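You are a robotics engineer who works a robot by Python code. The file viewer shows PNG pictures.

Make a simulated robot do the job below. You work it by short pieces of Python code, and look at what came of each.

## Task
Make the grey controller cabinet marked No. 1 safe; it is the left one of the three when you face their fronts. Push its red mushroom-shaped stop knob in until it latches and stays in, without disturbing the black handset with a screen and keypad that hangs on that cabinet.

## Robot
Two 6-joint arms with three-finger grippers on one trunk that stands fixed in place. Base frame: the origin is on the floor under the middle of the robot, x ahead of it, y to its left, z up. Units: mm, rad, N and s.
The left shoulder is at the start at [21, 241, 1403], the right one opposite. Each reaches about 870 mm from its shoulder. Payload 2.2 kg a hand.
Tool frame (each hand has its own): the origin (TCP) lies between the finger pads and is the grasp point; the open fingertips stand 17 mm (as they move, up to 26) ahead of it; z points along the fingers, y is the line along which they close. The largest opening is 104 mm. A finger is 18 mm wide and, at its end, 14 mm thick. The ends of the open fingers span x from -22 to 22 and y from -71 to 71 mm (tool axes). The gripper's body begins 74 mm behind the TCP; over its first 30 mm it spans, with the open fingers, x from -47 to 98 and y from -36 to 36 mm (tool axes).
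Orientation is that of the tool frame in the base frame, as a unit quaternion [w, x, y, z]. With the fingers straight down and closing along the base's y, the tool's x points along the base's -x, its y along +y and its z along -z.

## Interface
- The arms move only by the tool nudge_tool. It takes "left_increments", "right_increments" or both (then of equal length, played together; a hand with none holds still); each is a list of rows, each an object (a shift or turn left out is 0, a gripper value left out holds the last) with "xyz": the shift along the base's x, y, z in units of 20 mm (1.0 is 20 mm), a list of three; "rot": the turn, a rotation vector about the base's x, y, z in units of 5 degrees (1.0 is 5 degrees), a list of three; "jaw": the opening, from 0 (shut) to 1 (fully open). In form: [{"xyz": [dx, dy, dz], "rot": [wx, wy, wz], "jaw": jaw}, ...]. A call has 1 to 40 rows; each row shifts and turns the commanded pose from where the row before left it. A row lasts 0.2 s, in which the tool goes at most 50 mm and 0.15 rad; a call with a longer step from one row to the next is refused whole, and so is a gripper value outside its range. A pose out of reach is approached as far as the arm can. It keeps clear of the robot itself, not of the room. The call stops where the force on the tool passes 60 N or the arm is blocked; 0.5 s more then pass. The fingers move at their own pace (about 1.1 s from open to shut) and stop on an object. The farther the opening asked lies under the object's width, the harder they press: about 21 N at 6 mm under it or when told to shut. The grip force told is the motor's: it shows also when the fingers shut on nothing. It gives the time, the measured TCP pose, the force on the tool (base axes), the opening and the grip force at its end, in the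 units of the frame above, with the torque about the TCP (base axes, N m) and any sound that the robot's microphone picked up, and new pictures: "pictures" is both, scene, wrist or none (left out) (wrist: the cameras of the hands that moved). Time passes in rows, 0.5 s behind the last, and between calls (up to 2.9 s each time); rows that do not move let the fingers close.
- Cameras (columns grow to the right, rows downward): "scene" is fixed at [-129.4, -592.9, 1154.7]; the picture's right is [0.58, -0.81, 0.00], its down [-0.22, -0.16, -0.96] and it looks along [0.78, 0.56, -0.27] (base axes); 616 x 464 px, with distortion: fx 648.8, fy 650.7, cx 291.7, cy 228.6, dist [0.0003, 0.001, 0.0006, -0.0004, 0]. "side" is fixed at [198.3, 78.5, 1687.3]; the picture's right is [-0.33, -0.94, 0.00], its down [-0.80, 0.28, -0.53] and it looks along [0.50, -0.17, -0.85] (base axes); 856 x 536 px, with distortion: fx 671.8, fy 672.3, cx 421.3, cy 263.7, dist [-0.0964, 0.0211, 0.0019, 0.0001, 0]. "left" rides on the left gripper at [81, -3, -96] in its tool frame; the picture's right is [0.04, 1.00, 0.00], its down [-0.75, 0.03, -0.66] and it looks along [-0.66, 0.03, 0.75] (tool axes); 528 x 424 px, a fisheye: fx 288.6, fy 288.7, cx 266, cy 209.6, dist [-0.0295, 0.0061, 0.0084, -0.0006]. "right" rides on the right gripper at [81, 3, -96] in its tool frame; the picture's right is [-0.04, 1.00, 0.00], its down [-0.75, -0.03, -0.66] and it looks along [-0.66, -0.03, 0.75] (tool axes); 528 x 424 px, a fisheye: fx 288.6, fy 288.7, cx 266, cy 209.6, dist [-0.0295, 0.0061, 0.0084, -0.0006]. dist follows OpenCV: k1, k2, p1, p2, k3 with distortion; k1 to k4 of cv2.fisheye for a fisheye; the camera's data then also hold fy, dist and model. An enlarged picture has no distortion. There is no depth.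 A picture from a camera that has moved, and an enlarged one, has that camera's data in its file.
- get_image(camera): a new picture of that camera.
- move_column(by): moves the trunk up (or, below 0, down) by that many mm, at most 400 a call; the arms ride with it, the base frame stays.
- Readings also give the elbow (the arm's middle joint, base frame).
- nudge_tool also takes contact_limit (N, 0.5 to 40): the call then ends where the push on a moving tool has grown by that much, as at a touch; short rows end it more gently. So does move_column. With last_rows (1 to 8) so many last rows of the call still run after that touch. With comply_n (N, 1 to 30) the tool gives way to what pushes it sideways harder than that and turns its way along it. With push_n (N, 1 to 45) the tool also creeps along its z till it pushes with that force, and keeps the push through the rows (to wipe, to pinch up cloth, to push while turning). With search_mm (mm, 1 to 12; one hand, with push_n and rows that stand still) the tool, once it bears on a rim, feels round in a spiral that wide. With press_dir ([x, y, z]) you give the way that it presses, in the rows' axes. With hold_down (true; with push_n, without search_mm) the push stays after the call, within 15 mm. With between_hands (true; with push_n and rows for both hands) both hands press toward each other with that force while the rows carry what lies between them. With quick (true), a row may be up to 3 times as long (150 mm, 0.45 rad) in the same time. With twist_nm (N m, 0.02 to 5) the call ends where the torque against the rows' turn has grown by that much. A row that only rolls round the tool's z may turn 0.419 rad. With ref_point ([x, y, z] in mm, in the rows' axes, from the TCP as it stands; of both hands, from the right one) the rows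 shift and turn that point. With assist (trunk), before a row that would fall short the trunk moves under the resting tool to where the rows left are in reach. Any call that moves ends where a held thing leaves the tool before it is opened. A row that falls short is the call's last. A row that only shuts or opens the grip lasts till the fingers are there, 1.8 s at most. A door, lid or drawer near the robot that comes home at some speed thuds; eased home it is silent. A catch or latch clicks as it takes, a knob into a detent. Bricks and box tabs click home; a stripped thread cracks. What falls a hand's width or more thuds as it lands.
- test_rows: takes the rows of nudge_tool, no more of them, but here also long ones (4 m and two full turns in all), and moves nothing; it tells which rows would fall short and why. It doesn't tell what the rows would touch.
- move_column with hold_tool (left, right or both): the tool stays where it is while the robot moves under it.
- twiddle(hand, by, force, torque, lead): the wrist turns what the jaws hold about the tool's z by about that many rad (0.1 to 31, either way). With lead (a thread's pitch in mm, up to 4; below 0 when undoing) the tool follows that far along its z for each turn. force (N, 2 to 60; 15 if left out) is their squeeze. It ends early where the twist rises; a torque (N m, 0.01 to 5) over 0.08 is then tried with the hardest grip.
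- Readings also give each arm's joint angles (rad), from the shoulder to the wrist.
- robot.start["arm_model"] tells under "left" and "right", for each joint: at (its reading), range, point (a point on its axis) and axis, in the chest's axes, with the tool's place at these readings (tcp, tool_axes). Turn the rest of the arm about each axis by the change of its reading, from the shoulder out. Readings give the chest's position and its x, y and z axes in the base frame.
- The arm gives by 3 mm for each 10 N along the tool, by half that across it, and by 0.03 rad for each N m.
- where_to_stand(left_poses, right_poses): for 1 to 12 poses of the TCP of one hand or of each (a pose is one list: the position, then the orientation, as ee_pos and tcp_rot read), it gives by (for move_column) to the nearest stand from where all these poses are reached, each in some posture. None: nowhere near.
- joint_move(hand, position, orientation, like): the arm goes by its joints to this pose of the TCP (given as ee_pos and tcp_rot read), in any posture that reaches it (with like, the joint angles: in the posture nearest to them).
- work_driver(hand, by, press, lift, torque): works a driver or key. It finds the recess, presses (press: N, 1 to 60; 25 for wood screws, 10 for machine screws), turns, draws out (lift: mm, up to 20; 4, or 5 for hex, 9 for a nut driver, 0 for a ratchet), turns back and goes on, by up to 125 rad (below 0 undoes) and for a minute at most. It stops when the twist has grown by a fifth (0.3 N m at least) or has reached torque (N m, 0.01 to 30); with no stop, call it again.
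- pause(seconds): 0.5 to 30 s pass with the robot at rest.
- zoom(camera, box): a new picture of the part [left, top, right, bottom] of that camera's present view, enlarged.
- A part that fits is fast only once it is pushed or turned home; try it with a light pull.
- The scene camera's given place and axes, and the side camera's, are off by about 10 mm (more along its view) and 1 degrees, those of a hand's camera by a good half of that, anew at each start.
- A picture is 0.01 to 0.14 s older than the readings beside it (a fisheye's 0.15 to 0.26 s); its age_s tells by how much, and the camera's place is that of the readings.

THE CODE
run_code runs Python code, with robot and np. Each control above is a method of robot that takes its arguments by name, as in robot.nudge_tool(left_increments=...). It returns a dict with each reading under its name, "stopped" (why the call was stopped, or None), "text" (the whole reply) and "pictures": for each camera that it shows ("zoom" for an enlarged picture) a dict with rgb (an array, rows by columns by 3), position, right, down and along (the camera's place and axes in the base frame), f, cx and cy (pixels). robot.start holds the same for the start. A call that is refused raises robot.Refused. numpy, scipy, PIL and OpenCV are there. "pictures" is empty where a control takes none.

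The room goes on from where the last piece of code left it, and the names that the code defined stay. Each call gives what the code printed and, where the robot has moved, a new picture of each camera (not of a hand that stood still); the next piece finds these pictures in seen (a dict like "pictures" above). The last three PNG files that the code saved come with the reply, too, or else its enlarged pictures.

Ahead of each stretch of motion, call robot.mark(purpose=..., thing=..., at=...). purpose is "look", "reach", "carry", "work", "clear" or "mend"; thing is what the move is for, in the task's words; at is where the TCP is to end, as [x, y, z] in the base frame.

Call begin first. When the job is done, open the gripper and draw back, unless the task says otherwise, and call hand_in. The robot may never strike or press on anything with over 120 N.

Request:
begin()

```text
The code runs in /workdir/runs/start0.
clock: 0.0
left_ee_pos: [499.4, 240.8, 992.7]
left_tcp_rot: [0.0, 0.001, 1.0, 0.0]
left_force: [-0.2, -0.5, -0.3]
left_wrist_torque: [-0.01, -0.02, -0.01]
left_finger_gap: 104.1
left_grasp_force: 0.0
left_joint angles: [0.454, 0.0, 0.0, 1.531, 0.0, -1.981, 0.0]
left_elbow: [200.6, 241.3, 1106.3]
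right_ee_pos: [264.5, -370.1, 1076.9]
right_tcp_rot: [0.0, 0.001, 1.0, 0.0]
right_force: [0.1, 0.6, -0.2]
right_wrist_torque: [0.01, -0.03, 0.02]
right_finger_gap: 104.0
right_grasp_force: 0.1
right_joint angles: [-0.354, 1.41, 0.0, 2.4, 1.199, -1.443, 0.824]
right_elbow: [29.8, -580.5, 1341.5]
trunk travel left (down, up): [-595.0, 147.0]
chest position: [0.9, 0.3, 1402.5]
chest axes: [[1.0, -0.0002, -0.0051], [0.0002, 1.0, 0.0001], [0.0051, -0.0001, 1.0]]
at 0 s; pictures: scene, right, left, side
```

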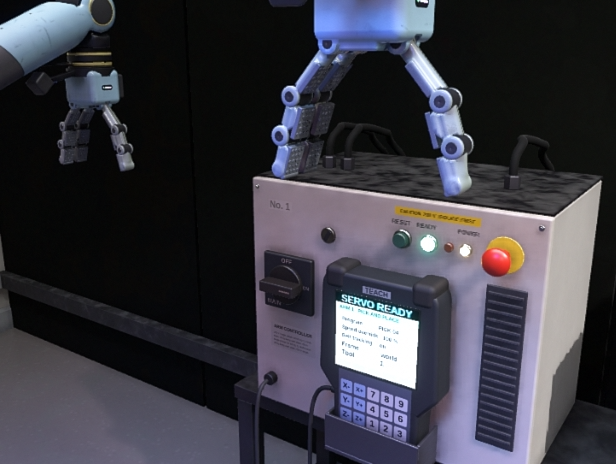

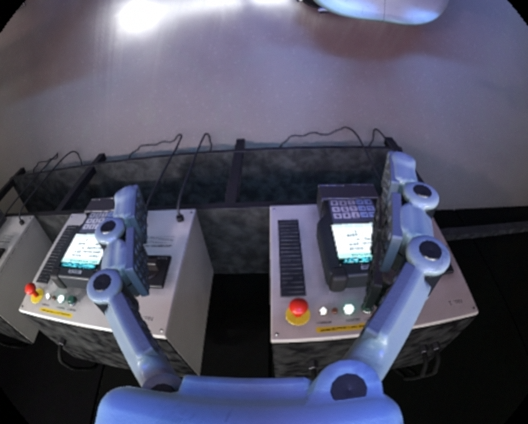

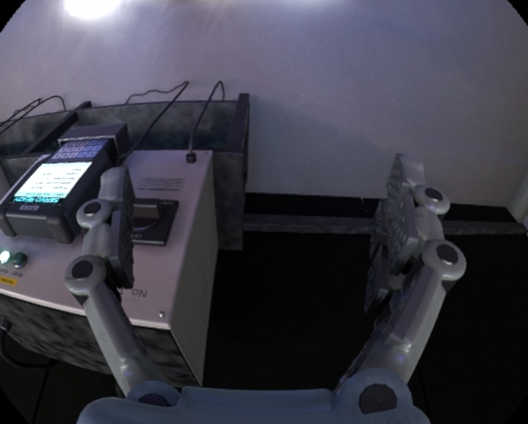

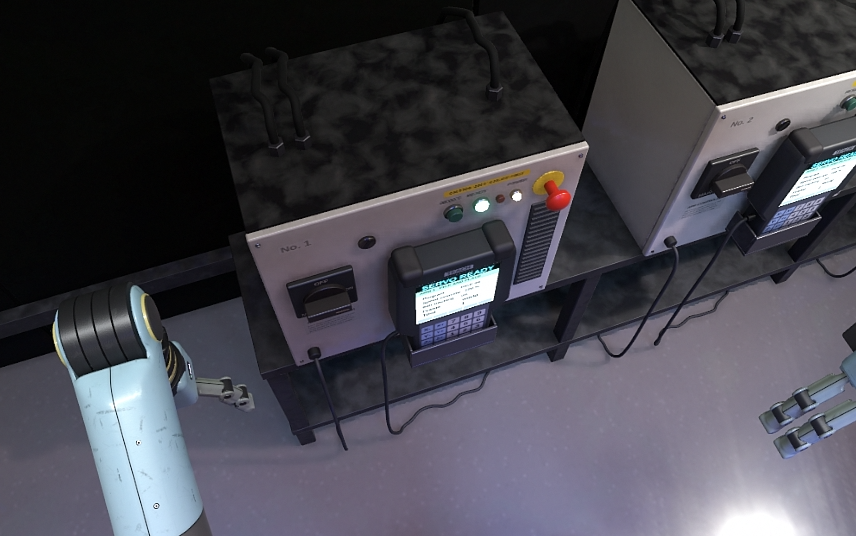

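```python
print(robot.start.keys())
P=robot.start['pictures']
for k,v in P.items():
    print(k,{a:b for a,b in v.items() if a!='rgb'})
print(robot.start['arm_model'])
from PIL import Image
z1=robot.zoom(camera='scene',box=[450,205,560,295])
z2=robot.zoom(camera='side',box=[490,135,610,225])
z3=robot.zoom(camera='right',box=[255,275,345,355])
for i,z in enumerate([z1,z2,z3]):
    v=z['pictures']['zoom']
    print({a:b for a,b in v.items() if a!='rgb'},v['rgb'].shape)
    Image.fromarray(v['rgb']).save(f'z{i}.png')
```

```text
dict_keys(['stopped', 'text', 'clock', 'left_ee_pos', 'left_tcp_rot', 'left_force', 'left_wrist_torque', 'left_finger_gap', 'left_grasp_force', 'left_joint angles', 'left_elbow', 'right_ee_pos', 'right_tcp_rot', 'right_force', 'right_wrist_torque', 'right_finger_gap', 'right_grasp_force', 'right_joint angles', 'right_elbow', 'trunk travel left (down, up)', 'chest position', 'chest axes', 'pictures', 'arm_model'])
scene {'position': array([-129.4, -592.9, 1154.7]), 'right': array([ 0.5837, -0.812 ,  0.    ]), 'down': array([-0.22  , -0.1582, -0.9626]), 'along': array([ 0.7816,  0.5619, -0.271 ]), 'f': 648.8, 'cx': 291.7, 'cy': 228.6, 'fy': 650.7, 'dist': array([ 0.0003,  0.001 ,  0.0006, -0.0004,  0.    ]), 'model': 'radial', 'age_s': 0.016}
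right {'position': array([ 181.9, -367.5, 1173.9]), 'right': array([ 4.210e-02,  9.991e-01, -1.000e-04]), 'down': array([ 0.7538, -0.0317,  0.6564]), 'along': array([ 0.6558, -0.0277, -0.7544]), 'f': 288.6, 'cx': 266.0, 'cy': 209.6, 'fy': 288.7, 'dist': array([-0.0295,  0.0061,  0.0084, -0.0006]), 'model': 'fisheye', 'age_s': 0.218}
left {'position': array([ 420. ,  238.5, 1089. ]), 'right': array([-0.0385,  0.9992,  0.0013]), 'down': array([0.7552, 0.0283, 0.6549]), 'along': array([ 0.6544,  0.0262, -0.7557]), 'f': 288.6, 'cx': 266.0, 'cy': 209.6, 'fy': 288.7, 'dist': array([-0.0295,  0.0061,  0.0084, -0.0006]), 'model': 'fisheye', 'age_s': 0.234}
side {'position': array([ 198.3,   78.5, 1687.3]), 'right': array([-0.3279, -0.9447,  0.    ]), 'down': array([-0.8039,  0.279 , -0.5253]), 'along': array([ 0.4962, -0.1722, -0.8509]), 'f': 671.8, 'cx': 421.3, 'cy': 263.7, 'fy': 672.3, 'dist': array([-0.0964,  0.0211,  0.0019,  0.0001,  0.    ]), 'model': 'radial', 'age_s': 0.023}
{'left': {'at': [0.45396, -0.00017, 0.0, 1.53135, -0.00035, -1.98043, -0.00017], 'range': [[-1.15192, 2.96706], [-0.40143, 2.56563], [0.0, 0.0], [0.03491, 2.51327], [-2.86234, 2.86234], [-2.00713, 2.00713], [-3.00197, 3.00197]], 'point': [[19.6, 170.4, 0.2], [19.6, 241.4, 0.2], [64.8, 241.3, -92.3], [197.5, 241.2, -294.8], [302.6, 241.2, -281.8], [499.7, 241.2, -195.0], [500.0, 241.2, -250.0]], 'axis': [[0.0, -1.0, 0.0001], [0.8986, 0.0001, 0.4388], [0.0, 0.0, 0.0], [-0.0001, -1.0, 0.0003], [-0.9152, 0.0, -0.4031], [0.0, -1.0, 0.0], [-0.0052, 0.0, 1.0]], 'slides': [False, False, False, False, False, False, False], 'tcp': [500.8, 241.2, -407.1], 'tool_axes': [[-1.0, 0.0002, -0.0052], [0.0002, 1.0, 0.0], [0.0052, 0.0, -1.0]]}, 'right': {'at': [-0.3543, 1.40953, 0.0, 2.40053, 1.19869, -1.44409, 0.82432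], 'range': [[-1.15192, 2.96706], [-0.40143, 2.56563], [0.0, 0.0], [0.03491, 2.51327], [-2.86234, 2.86234], [-2.00713, 2.00713], [-3.00197, 3.00197]], 'point': [[19.6, -170.0, 0.3], [19.6, -241.0, 0.3], [13.9, -342.6, -15.2], [29.0, -579.8, -61.9], [117.3, -526.2, -85.2], [262.5, -369.4, -111.8], [262.8, -369.4, -166.8]], 'axis': [[0.0, -1.0, 0.0001], [-0.938, 0.0, 0.3467], [0.0, 0.0, 0.0], [0.3422, -0.1604, 0.9258], [0.6743, 0.7282, -0.1231], [0.7341, -0.6791, 0.0037], [0.005, -0.0001, -1.0]], 'slides': [False, False, False, False, False, False, False], 'tcp': [263.6, -369.4, -323.9], 'tool_axes': [[-1.0, 0.0001, -0.005], [0.0001, 1.0, -0.0001], [0.005, -0.0001, -1.0]]}}
{'position': array([-129.4, -592.9, 1154.7]), 'right': array([ 0.5837, -0.812 ,  0.    ]), 'down': array([-0.22  , -0.1582, -0.9626]), 'along': array([ 0.7816,  0.5619, -0.271 ]), 'f': 3338.2, 'cx': -790.1, 'cy': 121.4, 'age_s': 0.016} (462, 616, 3)
{'position': array([ 198.3,   78.5, 1687.3]), 'right': array([-0.3279, -0.9447,  0.    ]), 'down': array([-0.8039,  0.279 , -0.5253]), 'along': array([ 0.4962, -0.1722, -0.8509]), 'f': 3934.5, 'cx': -332.8, 'cy': 763.2, 'age_s': 0.023} (537, 856, 3)
{'position': array([ 181.9, -367.5, 1173.9]), 'right': array([ 4.210e-02,  9.991e-01, -1.000e-04]), 'down': array([ 0.7538, -0.0317,  0.6564]), 'along': array([ 0.6558, -0.0277, -0.7544]), 'f': 1492.6, 'cx': 62.7, 'cy': -336.7, 'age_s': 0.218} (528, 528, 3)
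at 0 s; pictures: z0.png, z1.png, z2.png
```

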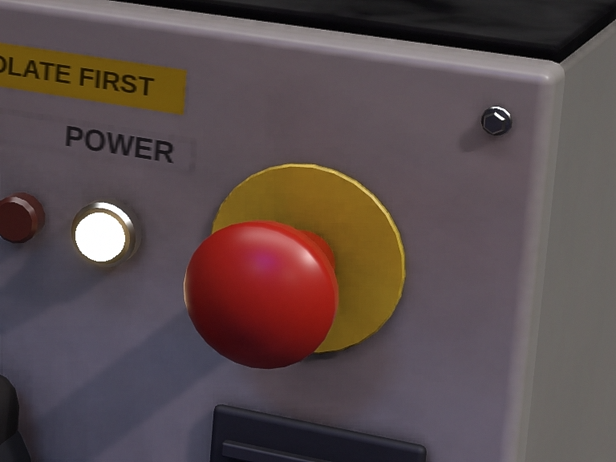

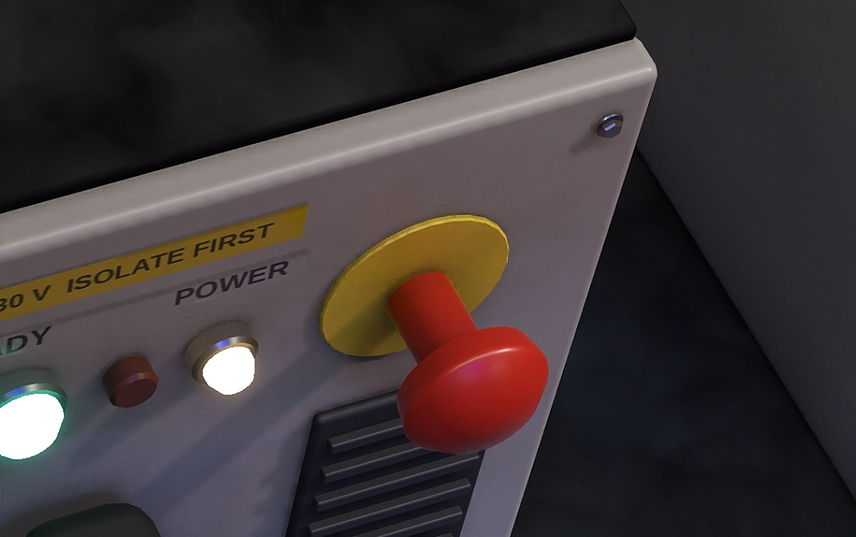

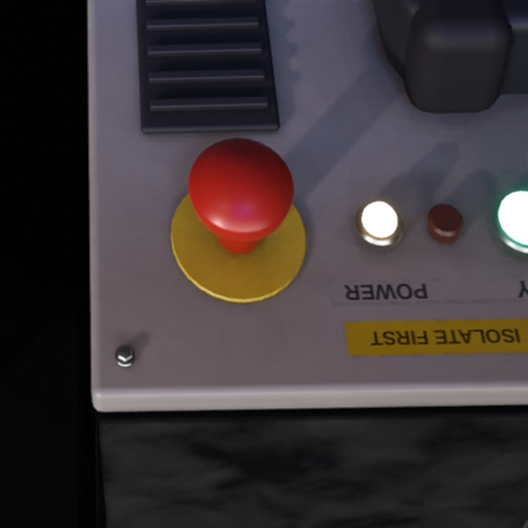

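```python
import cv2
from scipy.spatial.transform import Rotation as R
def ray(c,uv):
    K=np.array([[c['f'],0,c['cx']],[0,c.get('fy',c['f']),c['cy']],[0,0,1.]])
    p=np.array([[uv]],float)
    if c.get('model')=='fisheye': n=cv2.fisheye.undistortPoints(p,K,np.array(c['dist']))[0,0]
    elif 'dist' in c: n=cv2.undistortPoints(p,K,np.array(c['dist']))[0,0]
    else: n=[(uv[0]-c['cx'])/c['f'],(uv[1]-c['cy'])/c['f']]
    d=np.array(c['along'])+n[0]*np.array(c['right'])+n[1]*np.array(c['down'])
    return np.array(c['position'],float),d/np.linalg.norm(d)
def tri(obs):
    rs=[ray(c,uv) for c,uv in obs]
    A=sum(np.eye(3)-np.outer(d,d) for o,d in rs);b=sum((np.eye(3)-np.outer(d,d))@o for o,d in rs)
    x=np.linalg.solve(A,b)
    return x.round(1),[round(float(np.linalg.norm(np.cross(x-o,d))),1) for o,d in rs]
Z=[z['pictures']['zoom'] for z in (z1,z2,z3)]
for n,uvs in dict(knob=[(262,294),(473,390),(241,188)],disc=[(308,258),(415,286),(238,238)],screw=[(497,121),(610,125),(125,355)],lamp=[(100,235),(228,370),(379,219)]).items():
    print(n,tri(list(zip(Z,uvs))), tri([(Z[0],uvs[0]),(Z[1],uvs[1])]), tri([(Z[2],uvs[2]),(Z[1],uvs[1])]))
print('TL screw',tri([(P['scene'],(258,186)),(P['side'],(258,245)),(P['left'],(162,314)),(P['right'],(470,305))]))
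print('BL screw',tri([(P['side'],(302,361)),(P['left'],(208,155))]))
print('handset TR',tri([(P['scene'],(444,281)),(P['side'],(503,226)),(P['right'],(334,287))]))
a=robot.zoom(camera='side',box=[230,120,630,400])
b=robot.zoom(camera='scene',box=[240,140,616,464])
```

```text
knob (array([ 717.4, -324. ,  869.2]), [4.4, 2.9, 3.5]) (array([ 717.9, -325.9,  867.5]), [3.2, 3.2]) (array([ 712.4, -320.8,  873.2]), [0.8, 0.8])
disc (array([ 753.5, -324.1,  870. ]), [4.7, 3.2, 3.8]) (array([ 754.1, -326.1,  868. ]), [3.3, 3.3]) (array([ 747.7, -320.7,  874.6]), [1.0, 1.0])
screw (array([ 753.1, -370.6,  916.6]), [4.1, 2.9, 3.2]) (array([ 753.5, -372.4,  914.9]), [3.0, 3.0]) (array([ 748.1, -367.2,  920.1]), [0.9, 0.9])
lamp (array([ 745.8, -267.6,  867.8]), [4.9, 3.5, 3.4]) (array([ 746.5, -269.4,  865.8]), [3.8, 3.8]) (array([ 740.8, -264.7,  871.4]), [1.2, 1.2])
TL screw (array([751.8, 119.2, 915. ]), [3.8, 6.4, 6.5, 5.6])
BL screw (array([738.1, 123.9, 544.2]), [0.1, 0.1])
handset TR (array([ 730.5, -242.7,  819.3]), [7.6, 2.0, 6.4])
at 0 s; pictures: 005_zoom.png, 006_zoom.png
```

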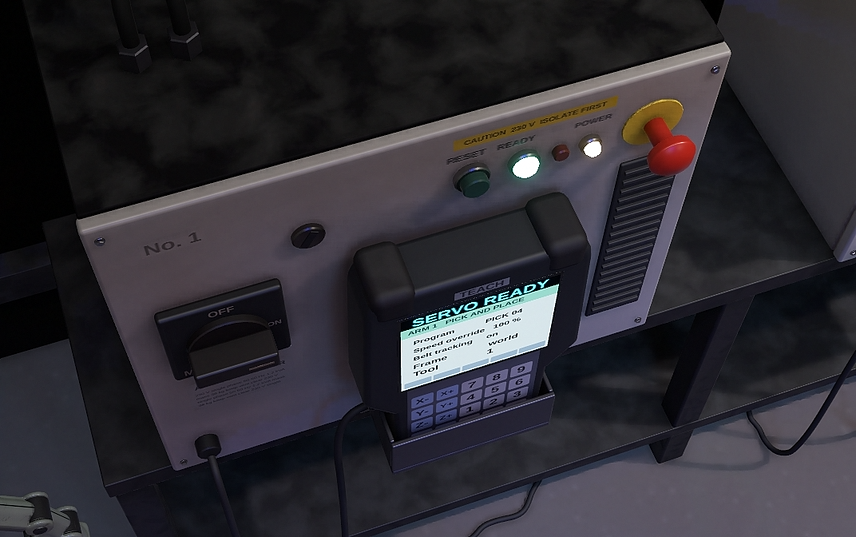

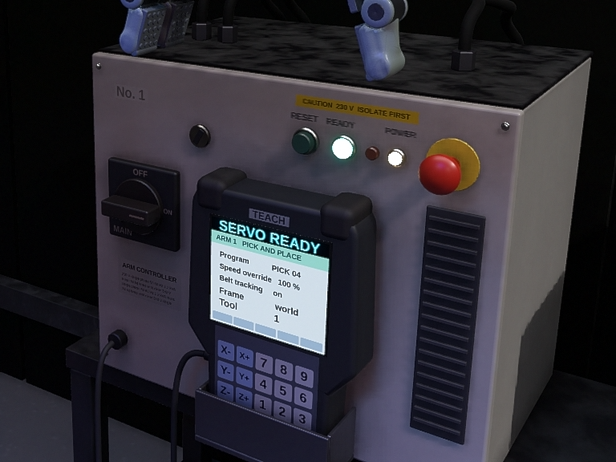

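```python
def q_of(Rm):
    x,y,z,w=Rm.as_quat(); return [float(w),float(x),float(y),float(z)]
def R_of(q): return R.from_quat([q[1],q[2],q[3],q[0]])
R0=R_of(robot.start['right_tcp_rot']); p0=np.array(robot.start['right_ee_pos'])
for ang in (90,80,70,60):
    Rt=R.from_rotvec([0,-np.radians(ang),0])*R0
    poses=[[600,-323,871]+q_of(Rt),[680,-323,871]+q_of(Rt),[715,-323,871]+q_of(Rt)]
    print(ang,robot.where_to_stand(right_poses=poses)['text'])
    rows=[{'xyz':list((np.array([600,-323,871])-p0)/20),'rot':[0,-ang/5,0]},{'xyz':[115/20,0,0]}]
    print(robot.test_rows(right_increments=rows)['text'])
```

```text
90 by: -300.0
right hand would fall short: row 1, 2 (row 1: the arm can't take that pose from this posture; short by 69.0 mm and 0.279 rad; the last pose is in reach with the trunk moved by -150.0 mm; with assist the robot looks for a place from which the rows are in reach)
80 by: -300.0
right hand would fall short: row 1, 2 (row 1: the arm can't take that pose from this posture; short by 37.0 mm and 0.14 rad; the last pose is in reach with the trunk moved by -150.0 mm; with assist the robot looks for a place from which the rows are in reach)
70 by: -300.0
right hand would fall short: row 1, 2 (row 1: the arm can't take that pose from this posture; short by 6.0 mm and 0.017 rad; the last pose is in reach with the trunk moved by -100.0 mm; with assist the robot looks for a place from which the rows are in reach)
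60 by: -300.0
right hand would fall short: row 2 (row 2: the arm is stretched; short by 14.0 mm and 0.0 rad; the last pose is in reach with the trunk moved by -100.0 mm; with assist the robot looks for a place from which the rows are in reach)
at 0 s; pictures: scene, side
```

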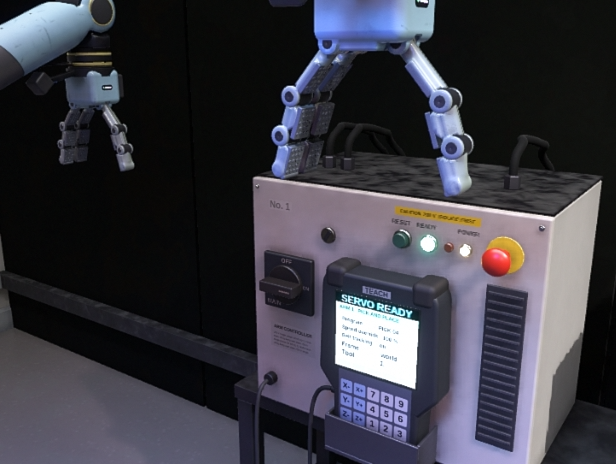

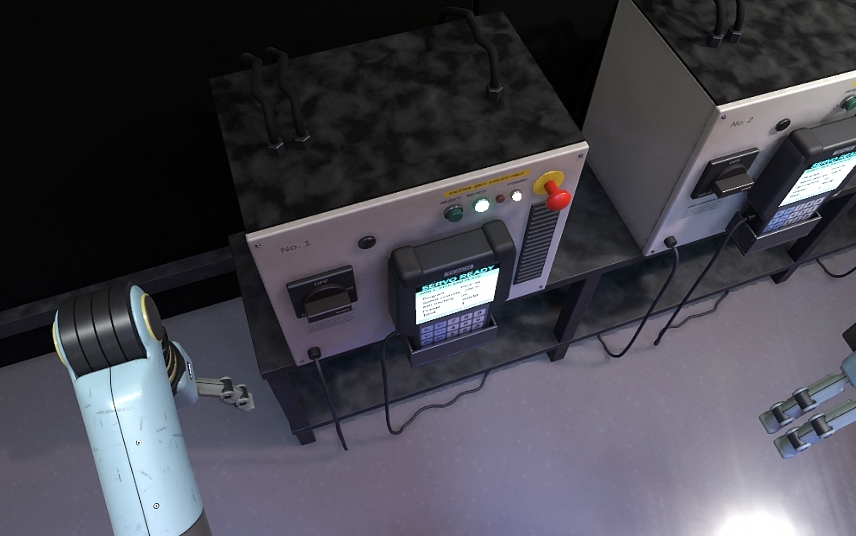

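```python
from scipy.optimize import least_squares
M=robot.start['arm_model']['right']
at=np.array(M['at']);pts=np.array(M['point']);ax=np.array(M['axis']);rng=np.array(M['range'])
def fk(q):
    Rm=np.eye(3);t=np.zeros(3);js=[]
    for i in range(7):
        js.append(Rm@pts[i]+t)
        if np.linalg.norm(ax[i])<.5: continue
        Ri=R.from_rotvec(ax[i]/np.linalg.norm(ax[i])*(q[i]-at[i])).as_matrix()
        t=t+Rm@(pts[i]-Ri@pts[i]);Rm=Rm@Ri
    return Rm@np.array(M['tcp'])+t,Rm@np.array(M['tool_axes']).T,js
idx=[0,1,3,4,5,6]
def ik(p,Rt,q0):
    def f(v):
        q=np.zeros(7);q[idx]=v
        a,b,_=fk(q)
        return np.r_[(a-p),300*R.from_matrix(b@Rt.T).as_rotvec()]
    s=least_squares(f,np.clip(q0[idx],rng[idx,0]+1e-4,rng[idx,1]-1e-4),bounds=(rng[idx,0],rng[idx,1]))
    q=np.zeros(7);q[idx]=s.x
    return q,np.linalg.norm(s.fun)
ch=np.array(robot.start['chest position'])
for dz in (-150,-205,-250,-300):
    print('dz',dz)
    c=ch+[0,0,dz];q=at.copy();ps=p0+[0,0,dz]
    for s in np.linspace(0,1,9):
        p=ps+(np.array([600,-323,871])-ps)*s
        Rt=(R.from_rotvec([0,-np.radians(90)*s,0])*R0).as_matrix()
        q,e=ik(p-c,Rt,q);print(p.round(),q.round(2),round(e,1),(fk(q)[2][3]+c).round())
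    for x in (640,680,715):
        p=np.array([x,-323,871.]);q,e=ik(p-c,Rt,q);print(p.round(),q.round(2),round(e,1),(fk(q)[2][3]+c).round())
```

```text
dz -150
[ 264. -370.  927.] [-0.35  1.39  0.    2.39  1.19 -1.47  0.81] 0.0 [  28. -578. 1183.]
[ 306. -364.  920.] [-0.29  1.18  0.    2.39  0.96 -1.5   0.74] 0.0 [  13. -558. 1119.]
[ 348. -358.  913.] [-0.26  1.    0.    2.36  0.74 -1.45  0.65] 0.0 [   2. -529. 1065.]
[ 390. -352.  906.] [-0.24  0.82  0.    2.31  0.53 -1.33  0.53] 0.0 [  -7. -491. 1018.]
[ 432. -347.  899.] [-0.23  0.65  0.    2.22  0.36 -1.14  0.42] 0.0 [ -11. -448.  979.]
[ 474. -341.  892.] [-0.2   0.5   0.    2.1   0.24 -0.89  0.32] 0.0 [  -8. -404.  951.]
[ 516. -335.  885.] [-0.14  0.37  0.    1.93  0.16 -0.6   0.23] 0.0 [   5. -365.  932.]
[ 558. -329.  878.] [-0.06  0.27  0.    1.72  0.13 -0.29  0.15] 0.0 [  32. -334.  921.]
[ 600. -323.  871.] [ 0.07  0.2   0.    1.44 -0.21  0.06  0.41] 0.0 [  74. -309.  919.]
[ 640. -323.  871.] [ 0.19  0.18  0.    1.29 -0.36  0.1   0.54] 0.0 [ 115. -302.  927.]
[ 680. -323.  871.] [ 0.33  0.16  0.    1.11 -0.36  0.15  0.51] 0.0 [ 159. -296.  942.]
[ 715. -323.  871.] [ 0.46  0.15  0.    0.9  -0.31  0.22  0.43] 0.0 [ 200. -291.  963.]
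dz -205
[ 264. -370.  872.] [-0.35  1.39  0.    2.39  1.19 -1.47  0.81] 0.0 [  28. -578. 1128.]
[ 306. -364.  872.] [-0.28  1.22  0.    2.4   0.99 -1.48  0.77] 0.0 [  17. -564. 1078.]
[ 348. -358.  872.] [-0.25  1.06  0.    2.38  0.78 -1.44  0.69] 0.0 [   9. -540. 1027.]
[ 390. -352.  872.] [-0.22  0.89  0.    2.34  0.58 -1.35  0.59] 0.0 [   3. -507.  980.]
[ 432. -347.  871.] [-0.2   0.72  0.    2.28  0.4  -1.2   0.48] 0.0 [  -1. -466.  938.]
[ 474. -341.  871.] [-0.17  0.56  0.    2.18  0.26 -0.98  0.37] 0.0 [   2. -423.  906.]
[ 516. -335.  871.] [-0.12  0.43  0.    2.04  0.17 -0.72  0.29] 0.0 [  13. -382.  884.]
[ 558. -329.  871.] [-0.05  0.32  0.    1.86  0.11 -0.43  0.21] 0.0 [  35. -348.  871.]
[ 600. -323.  871.] [ 0.06  0.23  0.    1.62  0.12 -0.11  0.12] 0.0 [  70. -320.  866.]
[ 640. -323.  871.] [ 0.18  0.21  0.    1.48  0.41 -0.09 -0.2 ] 0.0 [ 110. -311.  872.]
[ 680. -323.  871.] [ 0.3   0.18  0.    1.31  0.91 -0.07 -0.74] 0.0 [ 151. -303.  885.]
[ 715. -323.  871.] [ 0.42  0.16  0.    1.14  1.74 -0.07 -1.59] 0.0 [ 187. -297.  901.]
dz -250
[ 264. -370.  827.] [-0.35  1.39  0.    2.39  1.19 -1.47  0.81] 0.0 [  28. -578. 1083.]
[ 306. -364.  832.] [-0.29  1.26  0.    2.4   1.02 -1.46  0.79] 0.0 [  21. -568. 1045.]
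[ 348. -358.  838.] [-0.24  1.11  0.    2.4   0.82 -1.43  0.73] 0.0 [  15. -549.  998.]
[ 390. -352.  843.] [-0.2   0.95  0.    2.37  0.62 -1.37  0.64] 0.0 [  11. -519.  950.]
[ 432. -347.  849.] [-0.17  0.78  0.    2.32  0.44 -1.24  0.53] 0.0 [   9. -481.  907.]
[ 474. -341.  854.] [-0.14  0.62  0.    2.23  0.29 -1.06  0.42] 0.0 [  13. -439.  871.]
[ 516. -335.  860.] [-0.09  0.47  0.    2.11  0.19 -0.82  0.33] 0.0 [  23. -397.  846.]
[ 558. -329.  865.] [-0.03  0.36  0.    1.95  0.11 -0.55  0.25] 0.0 [  43. -360.  830.]
[ 600. -323.  871.] [ 0.07  0.26  0.    1.75  0.07 -0.24  0.19] 0.0 [  73. -330.  824.]
[ 640. -323.  871.] [ 0.19  0.23  0.    1.61  0.19 -0.22  0.04] 0.0 [ 112. -319.  830.]
[ 680. -323.  871.] [ 0.31  0.2   0.    1.45  0.33 -0.19 -0.13] 0.0 [ 151. -309.  841.]
[ 715. -323.  871.] [ 0.42  0.18  0.    1.29  0.51 -0.15 -0.34] 0.0 [ 186. -302.  857.]
dz -300
[ 264. -370.  777.] [-0.35  1.39  0.    2.39  1.19 -1.47  0.81] 0.0 [  28. -578. 1033.]
[ 306. -364.  789.] [-0.29  1.31  0.    2.41  1.05 -1.43  0.82] 0.0 [  25. -573. 1011.]
[ 348. -358.  800.] [-0.23  1.18  0.    2.41  0.87 -1.42  0.77] 0.0 [  21. -558.  968.]
[ 390. -352.  812.] [-0.17  1.02  0.    2.4   0.68 -1.38  0.69] 0.0 [  19. -533.  920.]
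[ 432. -347.  824.] [-0.13  0.85  0.    2.35  0.49 -1.29  0.58] 0.0 [  21. -498.  873.]
[ 474. -341.  836.] [-0.09  0.68  0.    2.28  0.34 -1.14  0.47] 0.0 [  26. -457.  834.]
[ 516. -335.  847.] [-0.05  0.53  0.    2.18  0.22 -0.93  0.37] 0.0 [  38. -414.  806.]
[ 558. -329.  859.] [ 0.02  0.4   0.    2.05  0.13 -0.68  0.29] 0.0 [  56. -375.  787.]
[ 600. -323.  871.] [ 0.1   0.3   0.    1.87  0.08 -0.39  0.23] 0.0 [  84. -342.  779.]
[ 640. -323.  871.] [ 0.22  0.26  0.    1.73  0.15 -0.37  0.11] 0.0 [ 121. -328.  785.]
[ 680. -323.  871.] [ 0.33  0.22  0.    1.57  0.22 -0.33  0.  ] 0.0 [ 159. -316.  796.]
[ 715. -323.  871.] [ 0.44  0.2   0.    1.41  0.3  -0.29 -0.11] 0.0 [ 191. -308.  811.]
at 0 s; pictures: none, as the robot has not moved
```

```python
robot.mark(purpose='reach',thing='red stop knob of cabinet No. 1',at=[630,-323,871])
r=robot.move_column(by=-260)
print(r['text'])
Rt=R.from_matrix(np.array([[0,0,-1],[0,1,0],[1,0,0.]]).T)
def path(r,pt,Rt,n,jaw=None):
    p=np.array(r['right_ee_pos']);Rc=R_of(r['right_tcp_rot'])
    rv=np.degrees((Rt*Rc.inv()).as_rotvec())/5;d=(np.array(pt)-p)/20
    t=np.linspace(0,1,n+1);s=np.diff(3*t**2-2*t**3)
    rows=[{'xyz':[float(v) for v in d*k],'rot':[float(v) for v in rv*k]} for k in s]
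    if jaw is not None:
        for w in rows:w['jaw']=jaw
    return rows
rows=path(r,[630,-323,871],Rt,18,jaw=0)
print(robot.test_rows(right_increments=rows+[{'xyz':[4.2,0,0]}])['text'])
```

```text
clock: 3.6
left_ee_pos: [499.8, 241.9, 727.6]
left_tcp_rot: [0.0, 0.001, 1.0, 0.0]
left_force: [0.7, 0.8, 0.7]
left_wrist_torque: [0.01, 0.01, 0.02]
left_finger_gap: 104.1
left_grasp_force: 0.0
left_joint angles: [0.473, 0.0, 0.0, 1.628, 0.0, -2.009, 0.0]
left_elbow: [200.1, 240.7, 836.8]
right_ee_pos: [258.4, -369.0, 799.8]
right_tcp_rot: [-0.039, 0.0, 0.999, 0.0]
right_force: [-0.7, 0.4, -0.3]
right_wrist_torque: [-0.01, 0.01, 0.03]
right_finger_gap: 104.0
right_grasp_force: 0.1
right_joint angles: [-0.407, 1.545, 0.0, 2.409, 1.232, -1.311, 0.878]
right_elbow: [66.6, -585.1, 1117.4]
trunk travel left (down, up): [-335.0, 407.0]
chest position: [25.1, -0.5, 1143.3]
chest axes: [[0.9956, 0.0, -0.0933], [0.0, 1.0, 0.0001], [0.0933, -0.0001, 0.9956]]
every row is in reach
at 4 s; pictures: scene, right, left, side
```

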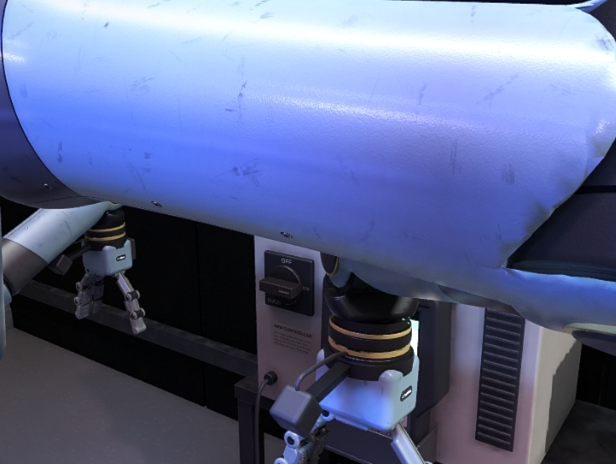

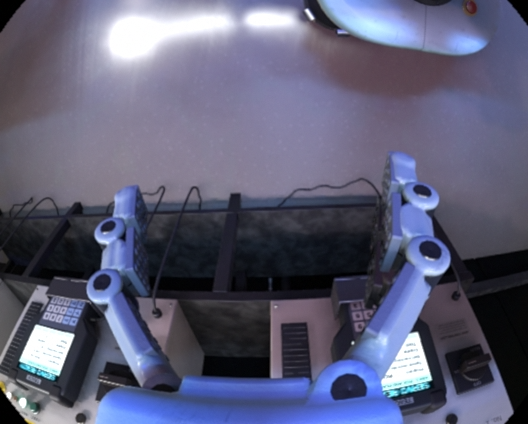

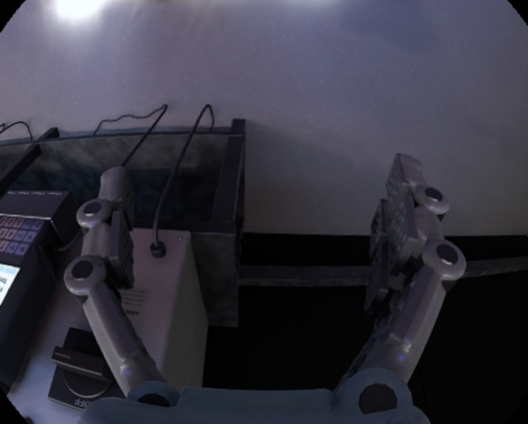

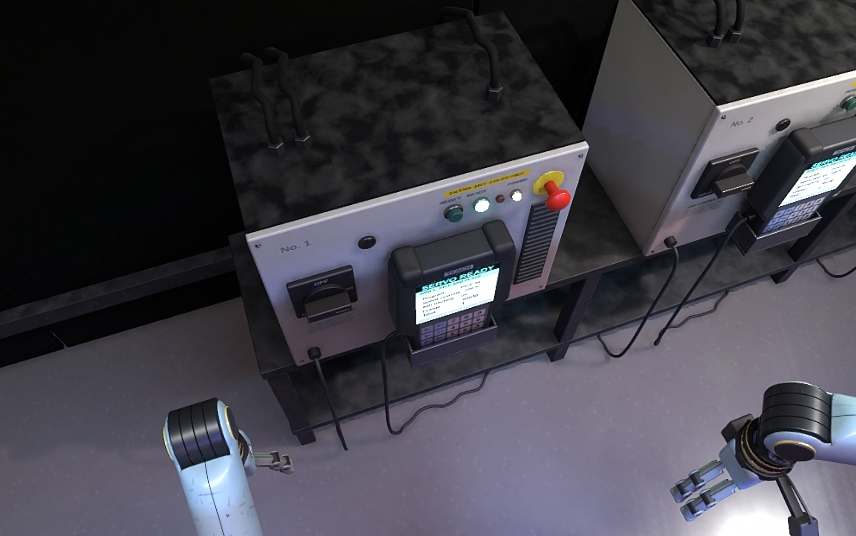

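```python
robot.mark(purpose='reach',thing='red stop knob of cabinet No. 1',at=[630,-323,871])
r=robot.nudge_tool(right_increments=rows,pictures='both')
print(r['text'])
za=robot.zoom(camera='side',box=[490,150,690,330])
zb=robot.zoom(camera='right',box=[180,150,350,330])
zc=robot.zoom(camera='scene',box=[400,205,560,325])
for z in (za,zb,zc):
    v=z['pictures']['zoom'];print({a:b for a,b in v.items() if a!='rgb'},v['rgb'].shape)
```

```text
clock: 7.4
left_ee_pos: [500.4, 240.6, 726.6]
left_tcp_rot: [0.0, 0.001, 1.0, 0.0]
left_force: [1.3, 0.7, -0.6]
left_wrist_torque: [0.02, 0.01, 0.0]
left_finger_gap: 104.1
left_grasp_force: 0.0
left_joint angles: [0.473, 0.0, 0.0, 1.627, -0.002, -2.007, 0.0]
left_elbow: [200.1, 240.7, 836.8]
right_ee_pos: [632.1, -323.6, 869.8]
right_tcp_rot: [0.708, -0.001, 0.706, 0.0]
right_force: [0.5, -1.6, 0.2]
right_wrist_torque: [0.0, 0.02, -0.04]
right_finger_gap: 0.0
right_grasp_force: 17.3
right_joint angles: [0.185, 0.265, 0.0, 1.754, 0.094, -0.269, 0.173]
right_elbow: [106.6, -331.3, 812.6]
right joints allow a turn about the tool's z of: [2.793, -3.142]
trunk travel left (down, up): [-335.0, 407.0]
chest position: [25.2, -0.4, 1143.4]
chest axes: [[0.9956, 0.0, -0.0933], [0.0, 1.0, 0.0001], [0.0933, -0.0001, 0.9956]]
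{'position': array([ 198.3,   78.5, 1687.3]), 'right': array([-0.3279, -0.9447,  0.    ]), 'down': array([-0.8039,  0.279 , -0.5253]), 'along': array([ 0.4962, -0.1722, -0.8509]), 'f': 1968.2, 'cx': -74.0, 'cy': 339.9, 'age_s': 0.026} (537, 856, 3)
{'position': array([ 534.7, -321.9,  788.7]), 'right': array([-0.001 ,  0.9993,  0.0375]), 'down': array([-0.6593, -0.0289,  0.7513]), 'along': array([ 0.7518, -0.024 ,  0.6589]), 'f': 778.0, 'cx': 267.0, 'cy': 168.4, 'age_s': 0.221} (528, 528, 3)
{'position': array([-129.4, -592.9, 1154.7]), 'right': array([ 0.5837, -0.812 ,  0.    ]), 'down': array([-0.22  , -0.1582, -0.9626]), 'along': array([ 0.7816,  0.5619, -0.271 ]), 'f': 2495.6, 'cx': -416.7, 'cy': 91.5, 'age_s': 0.02} (462, 616, 3)
at 7 s; pictures: scene, right, side, 020_zoom.png, 021_zoom.png, 022_zoom.png
```

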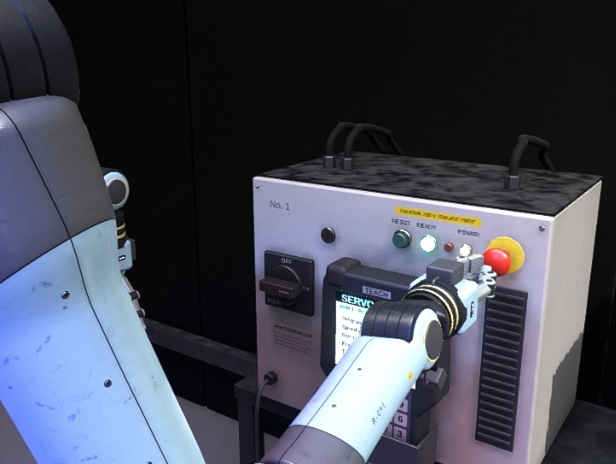

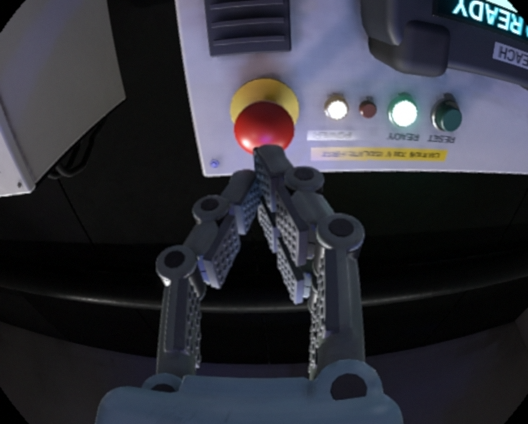

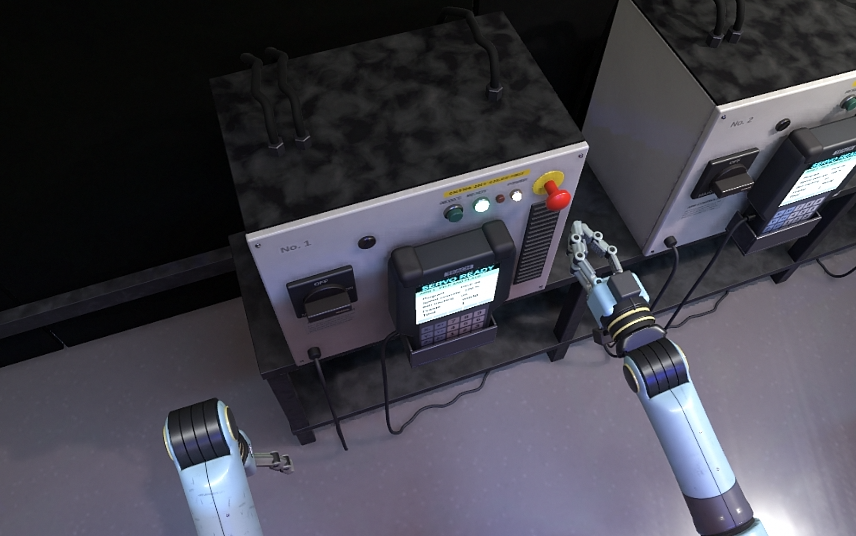

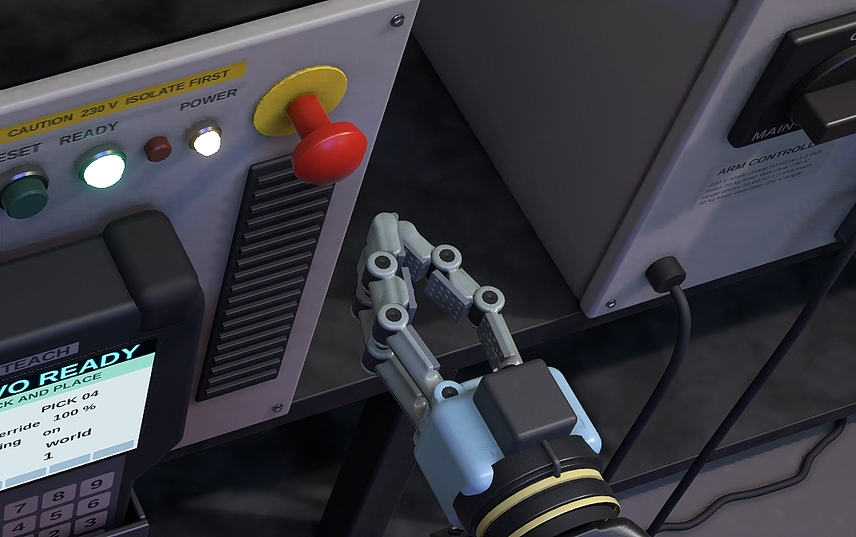

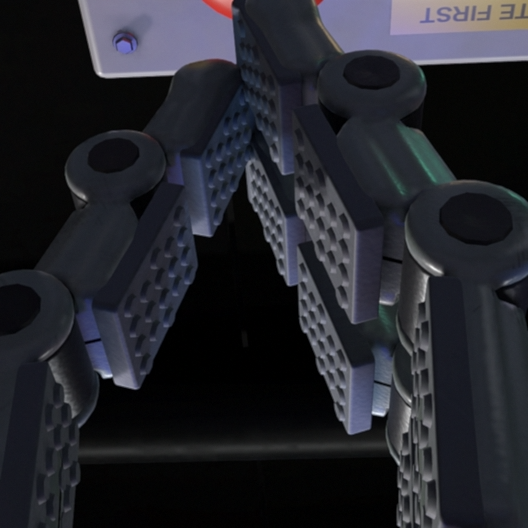

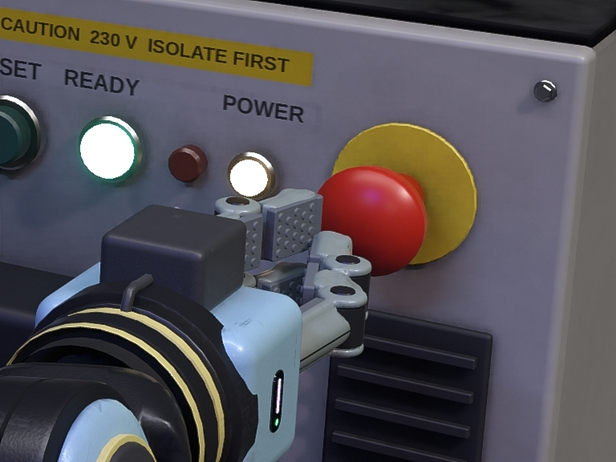

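```python
zd=robot.zoom(camera='right',box=[195,60,355,200]);D=zd['pictures']['zoom']
print({a:b for a,b in D.items() if a!='rgb'})
S=seen['right']
for n,uv,uv0 in (('knob',(264,128),(241,188)),('disc',(265,108),(238,238)),('screw',(215,163),(125,355)),('lamp',(336,108),(379,219))):
    print(n,tri([(S,uv),(Z[2],uv0)]))
def proj(c,p):
    d=np.array(p)-c['position'];return (np.array([d@c['right'],d@c['down']])/(d@c['along'])*c['f']+[c['cx'],c['cy']]).round(1)
tcp=np.array(r['right_ee_pos'])
for nm,c in (('side',za['pictures']['zoom']),('scene',zc['pictures']['zoom']),('hand',D)):
    print(nm,[proj(c,tcp+o) for o in ([0,0,0],[24,0,0],[24,0,22],[24,0,-22],[24,0,9])])
```

```text
{'position': array([ 534.7, -321.9,  788.7]), 'right': array([-0.001 ,  0.9993,  0.0375]), 'down': array([-0.6593, -0.0289,  0.7513]), 'along': array([ 0.7518, -0.024 ,  0.6589]), 'f': 829.6, 'cx': 232.0, 'cy': 526.1, 'age_s': 0.221}
knob (array([ 714.1, -323.7,  872.6]), [2.5, 2.5])
disc (array([ 752.6, -323.3,  872.6]), [2.3, 2.3])
screw (array([ 748.4, -369.7,  920.1]), [1.8, 1.8])
lamp (array([ 745.9, -267.3,  870.1]), [2.5, 2.5])
side [array([403.2, 276.7]), array([381.8, 239.2]), array([390.6, 213.8]), array([373.4, 263.5]), array([385.4, 228.9])]
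scene [array([267.5, 285.7]), array([293.7, 265.8]), array([298.8, 203.8]), array([288.7, 326.8]), array([295.8, 240.5])]
hand [array([240.2, 504.9]), array([239. , 416.9]), array([242.7, 512.9]), array([234.5, 299.4]), array([240.6, 458.4])]
at 7 s; pictures: 024_zoom.png
```

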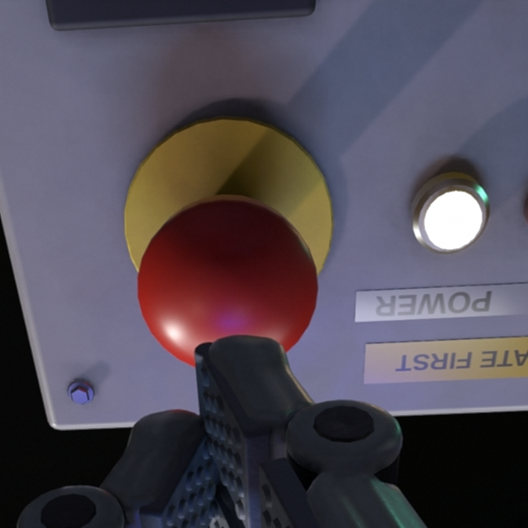

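```python
robot.mark(purpose='reach',thing='red stop knob of cabinet No. 1',at=[684,-322,871])
rows=[{'xyz':[5/20,0.25/20,0.15/20]} for _ in range(7)]+[{'xyz':[2.5/20,0,0]} for _ in range(12)]
r=robot.nudge_tool(right_increments=rows,contact_limit=5,pictures='both')
print(r['text'])
za=robot.zoom(camera='side',box=[490,135,610,225])
zb=robot.zoom(camera='right',box=[195,90,355,230])
```

```text
clock: 10.8
left_ee_pos: [500.3, 240.8, 726.7]
left_tcp_rot: [0.0, 0.001, 1.0, 0.0]
left_force: [0.0, 0.0, -0.3]
left_wrist_torque: [0.02, -0.04, 0.0]
left_finger_gap: 104.1
left_grasp_force: 0.1
left_joint angles: [0.473, 0.0, 0.0, 1.627, 0.0, -2.007, 0.0]
left_elbow: [200.1, 240.7, 836.8]
right_ee_pos: [677.1, -321.7, 871.0]
right_tcp_rot: [0.708, -0.003, 0.706, 0.001]
right_force: [-2.5, -0.5, 0.3]
right_wrist_torque: [0.0, 0.02, 0.02]
right_finger_gap: 0.0
right_grasp_force: 14.5
right_joint angles: [0.323, 0.223, 0.0, 1.587, 0.218, -0.244, 0.003]
right_elbow: [151.4, -319.3, 823.5]
right joints allow a turn about the tool's z of: [2.967, -2.967]
trunk travel left (down, up): [-335.0, 407.0]
chest position: [24.9, -0.3, 1143.4]
chest axes: [[0.9957, 0.0, -0.093], [0.0, 1.0, 0.0], [0.093, 0.0, 0.9957]]
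stopped in row 14 (right hand): the force on the tool changed by as much as was asked; the commanded pose now lies on the row's line, as far along as the tool got
at 11 s; pictures: scene, right, side, 026_zoom.png, 027_zoom.png
```

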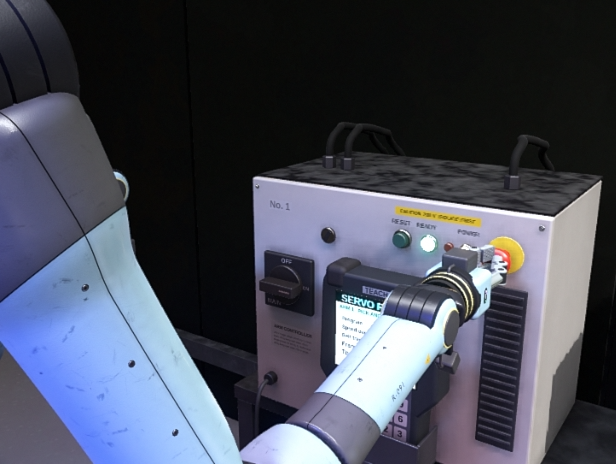

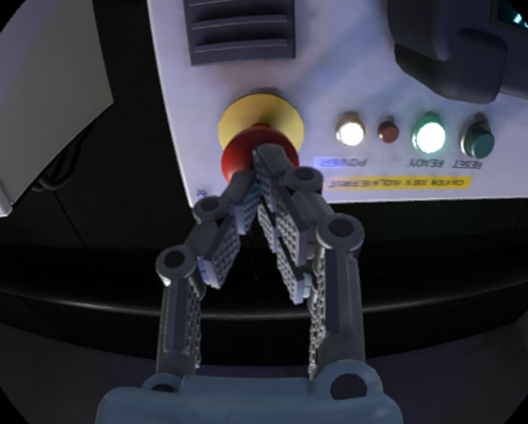

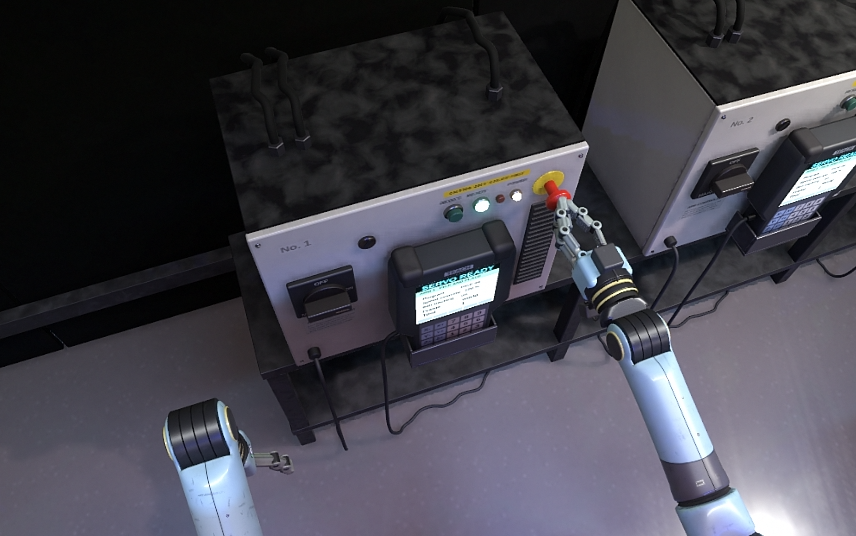

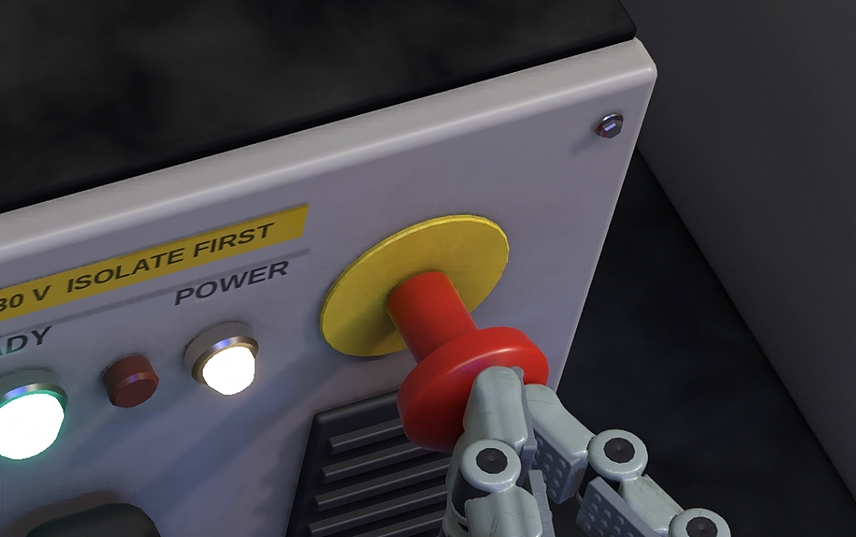

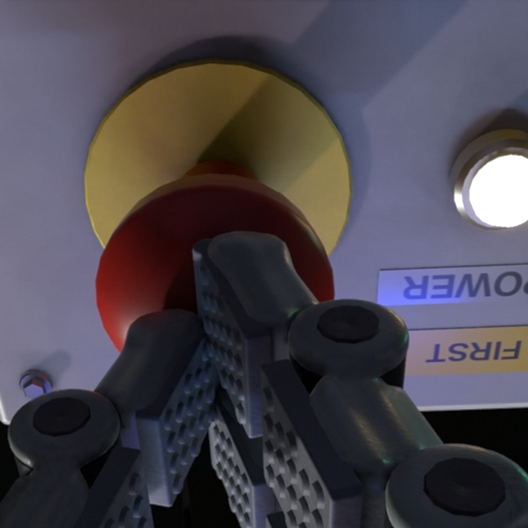

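```python
robot.mark(purpose='work',thing='red stop knob of cabinet No. 1',at=[692,-322,871])
rows=[{'xyz':[2/20,0,0]} for _ in range(15)]
r=robot.nudge_tool(right_increments=rows,contact_limit=40,pictures='both')
print(r['text'])
za=robot.zoom(camera='side',box=[490,135,610,225])
zb=robot.zoom(camera='right',box=[195,90,355,230])
```

```text
clock: 14.3
left_ee_pos: [500.0, 241.1, 727.1]
left_tcp_rot: [0.0, 0.001, 1.0, 0.0]
left_force: [0.3, 0.1, -0.8]
left_wrist_torque: [-0.02, 0.03, -0.05]
left_finger_gap: 104.1
left_grasp_force: 0.0
left_joint angles: [0.473, 0.0, 0.0, 1.625, 0.0, -2.005, -0.002]
left_elbow: [200.1, 240.7, 836.8]
right_ee_pos: [688.3, -322.5, 869.7]
right_tcp_rot: [0.709, -0.002, 0.706, -0.001]
right_force: [-13.2, -1.3, 3.5]
right_wrist_torque: [0.0, 0.01, -0.02]
right_finger_gap: 0.0
right_grasp_force: 15.2
right_joint angles: [0.354, 0.213, 0.0, 1.539, 0.241, -0.229, -0.031]
right_elbow: [159.9, -316.5, 825.4]
right joints allow a turn about the tool's z of: [2.967, -2.967]
trunk travel left (down, up): [-335.0, 407.0]
chest position: [23.5, -1.5, 1143.7]
chest axes: [[0.9958, 0.0009, -0.0919], [-0.0009, 1.0, 0.0002], [0.0919, -0.0001, 0.9958]]
heard: click
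stopped in row 15 (right hand): the force on the tool changed by as much as was asked; the commanded pose now lies on the row's line, as far along as the tool got
at 14 s; pictures: scene, right, side, 030_zoom.png, 031_zoom.png
```

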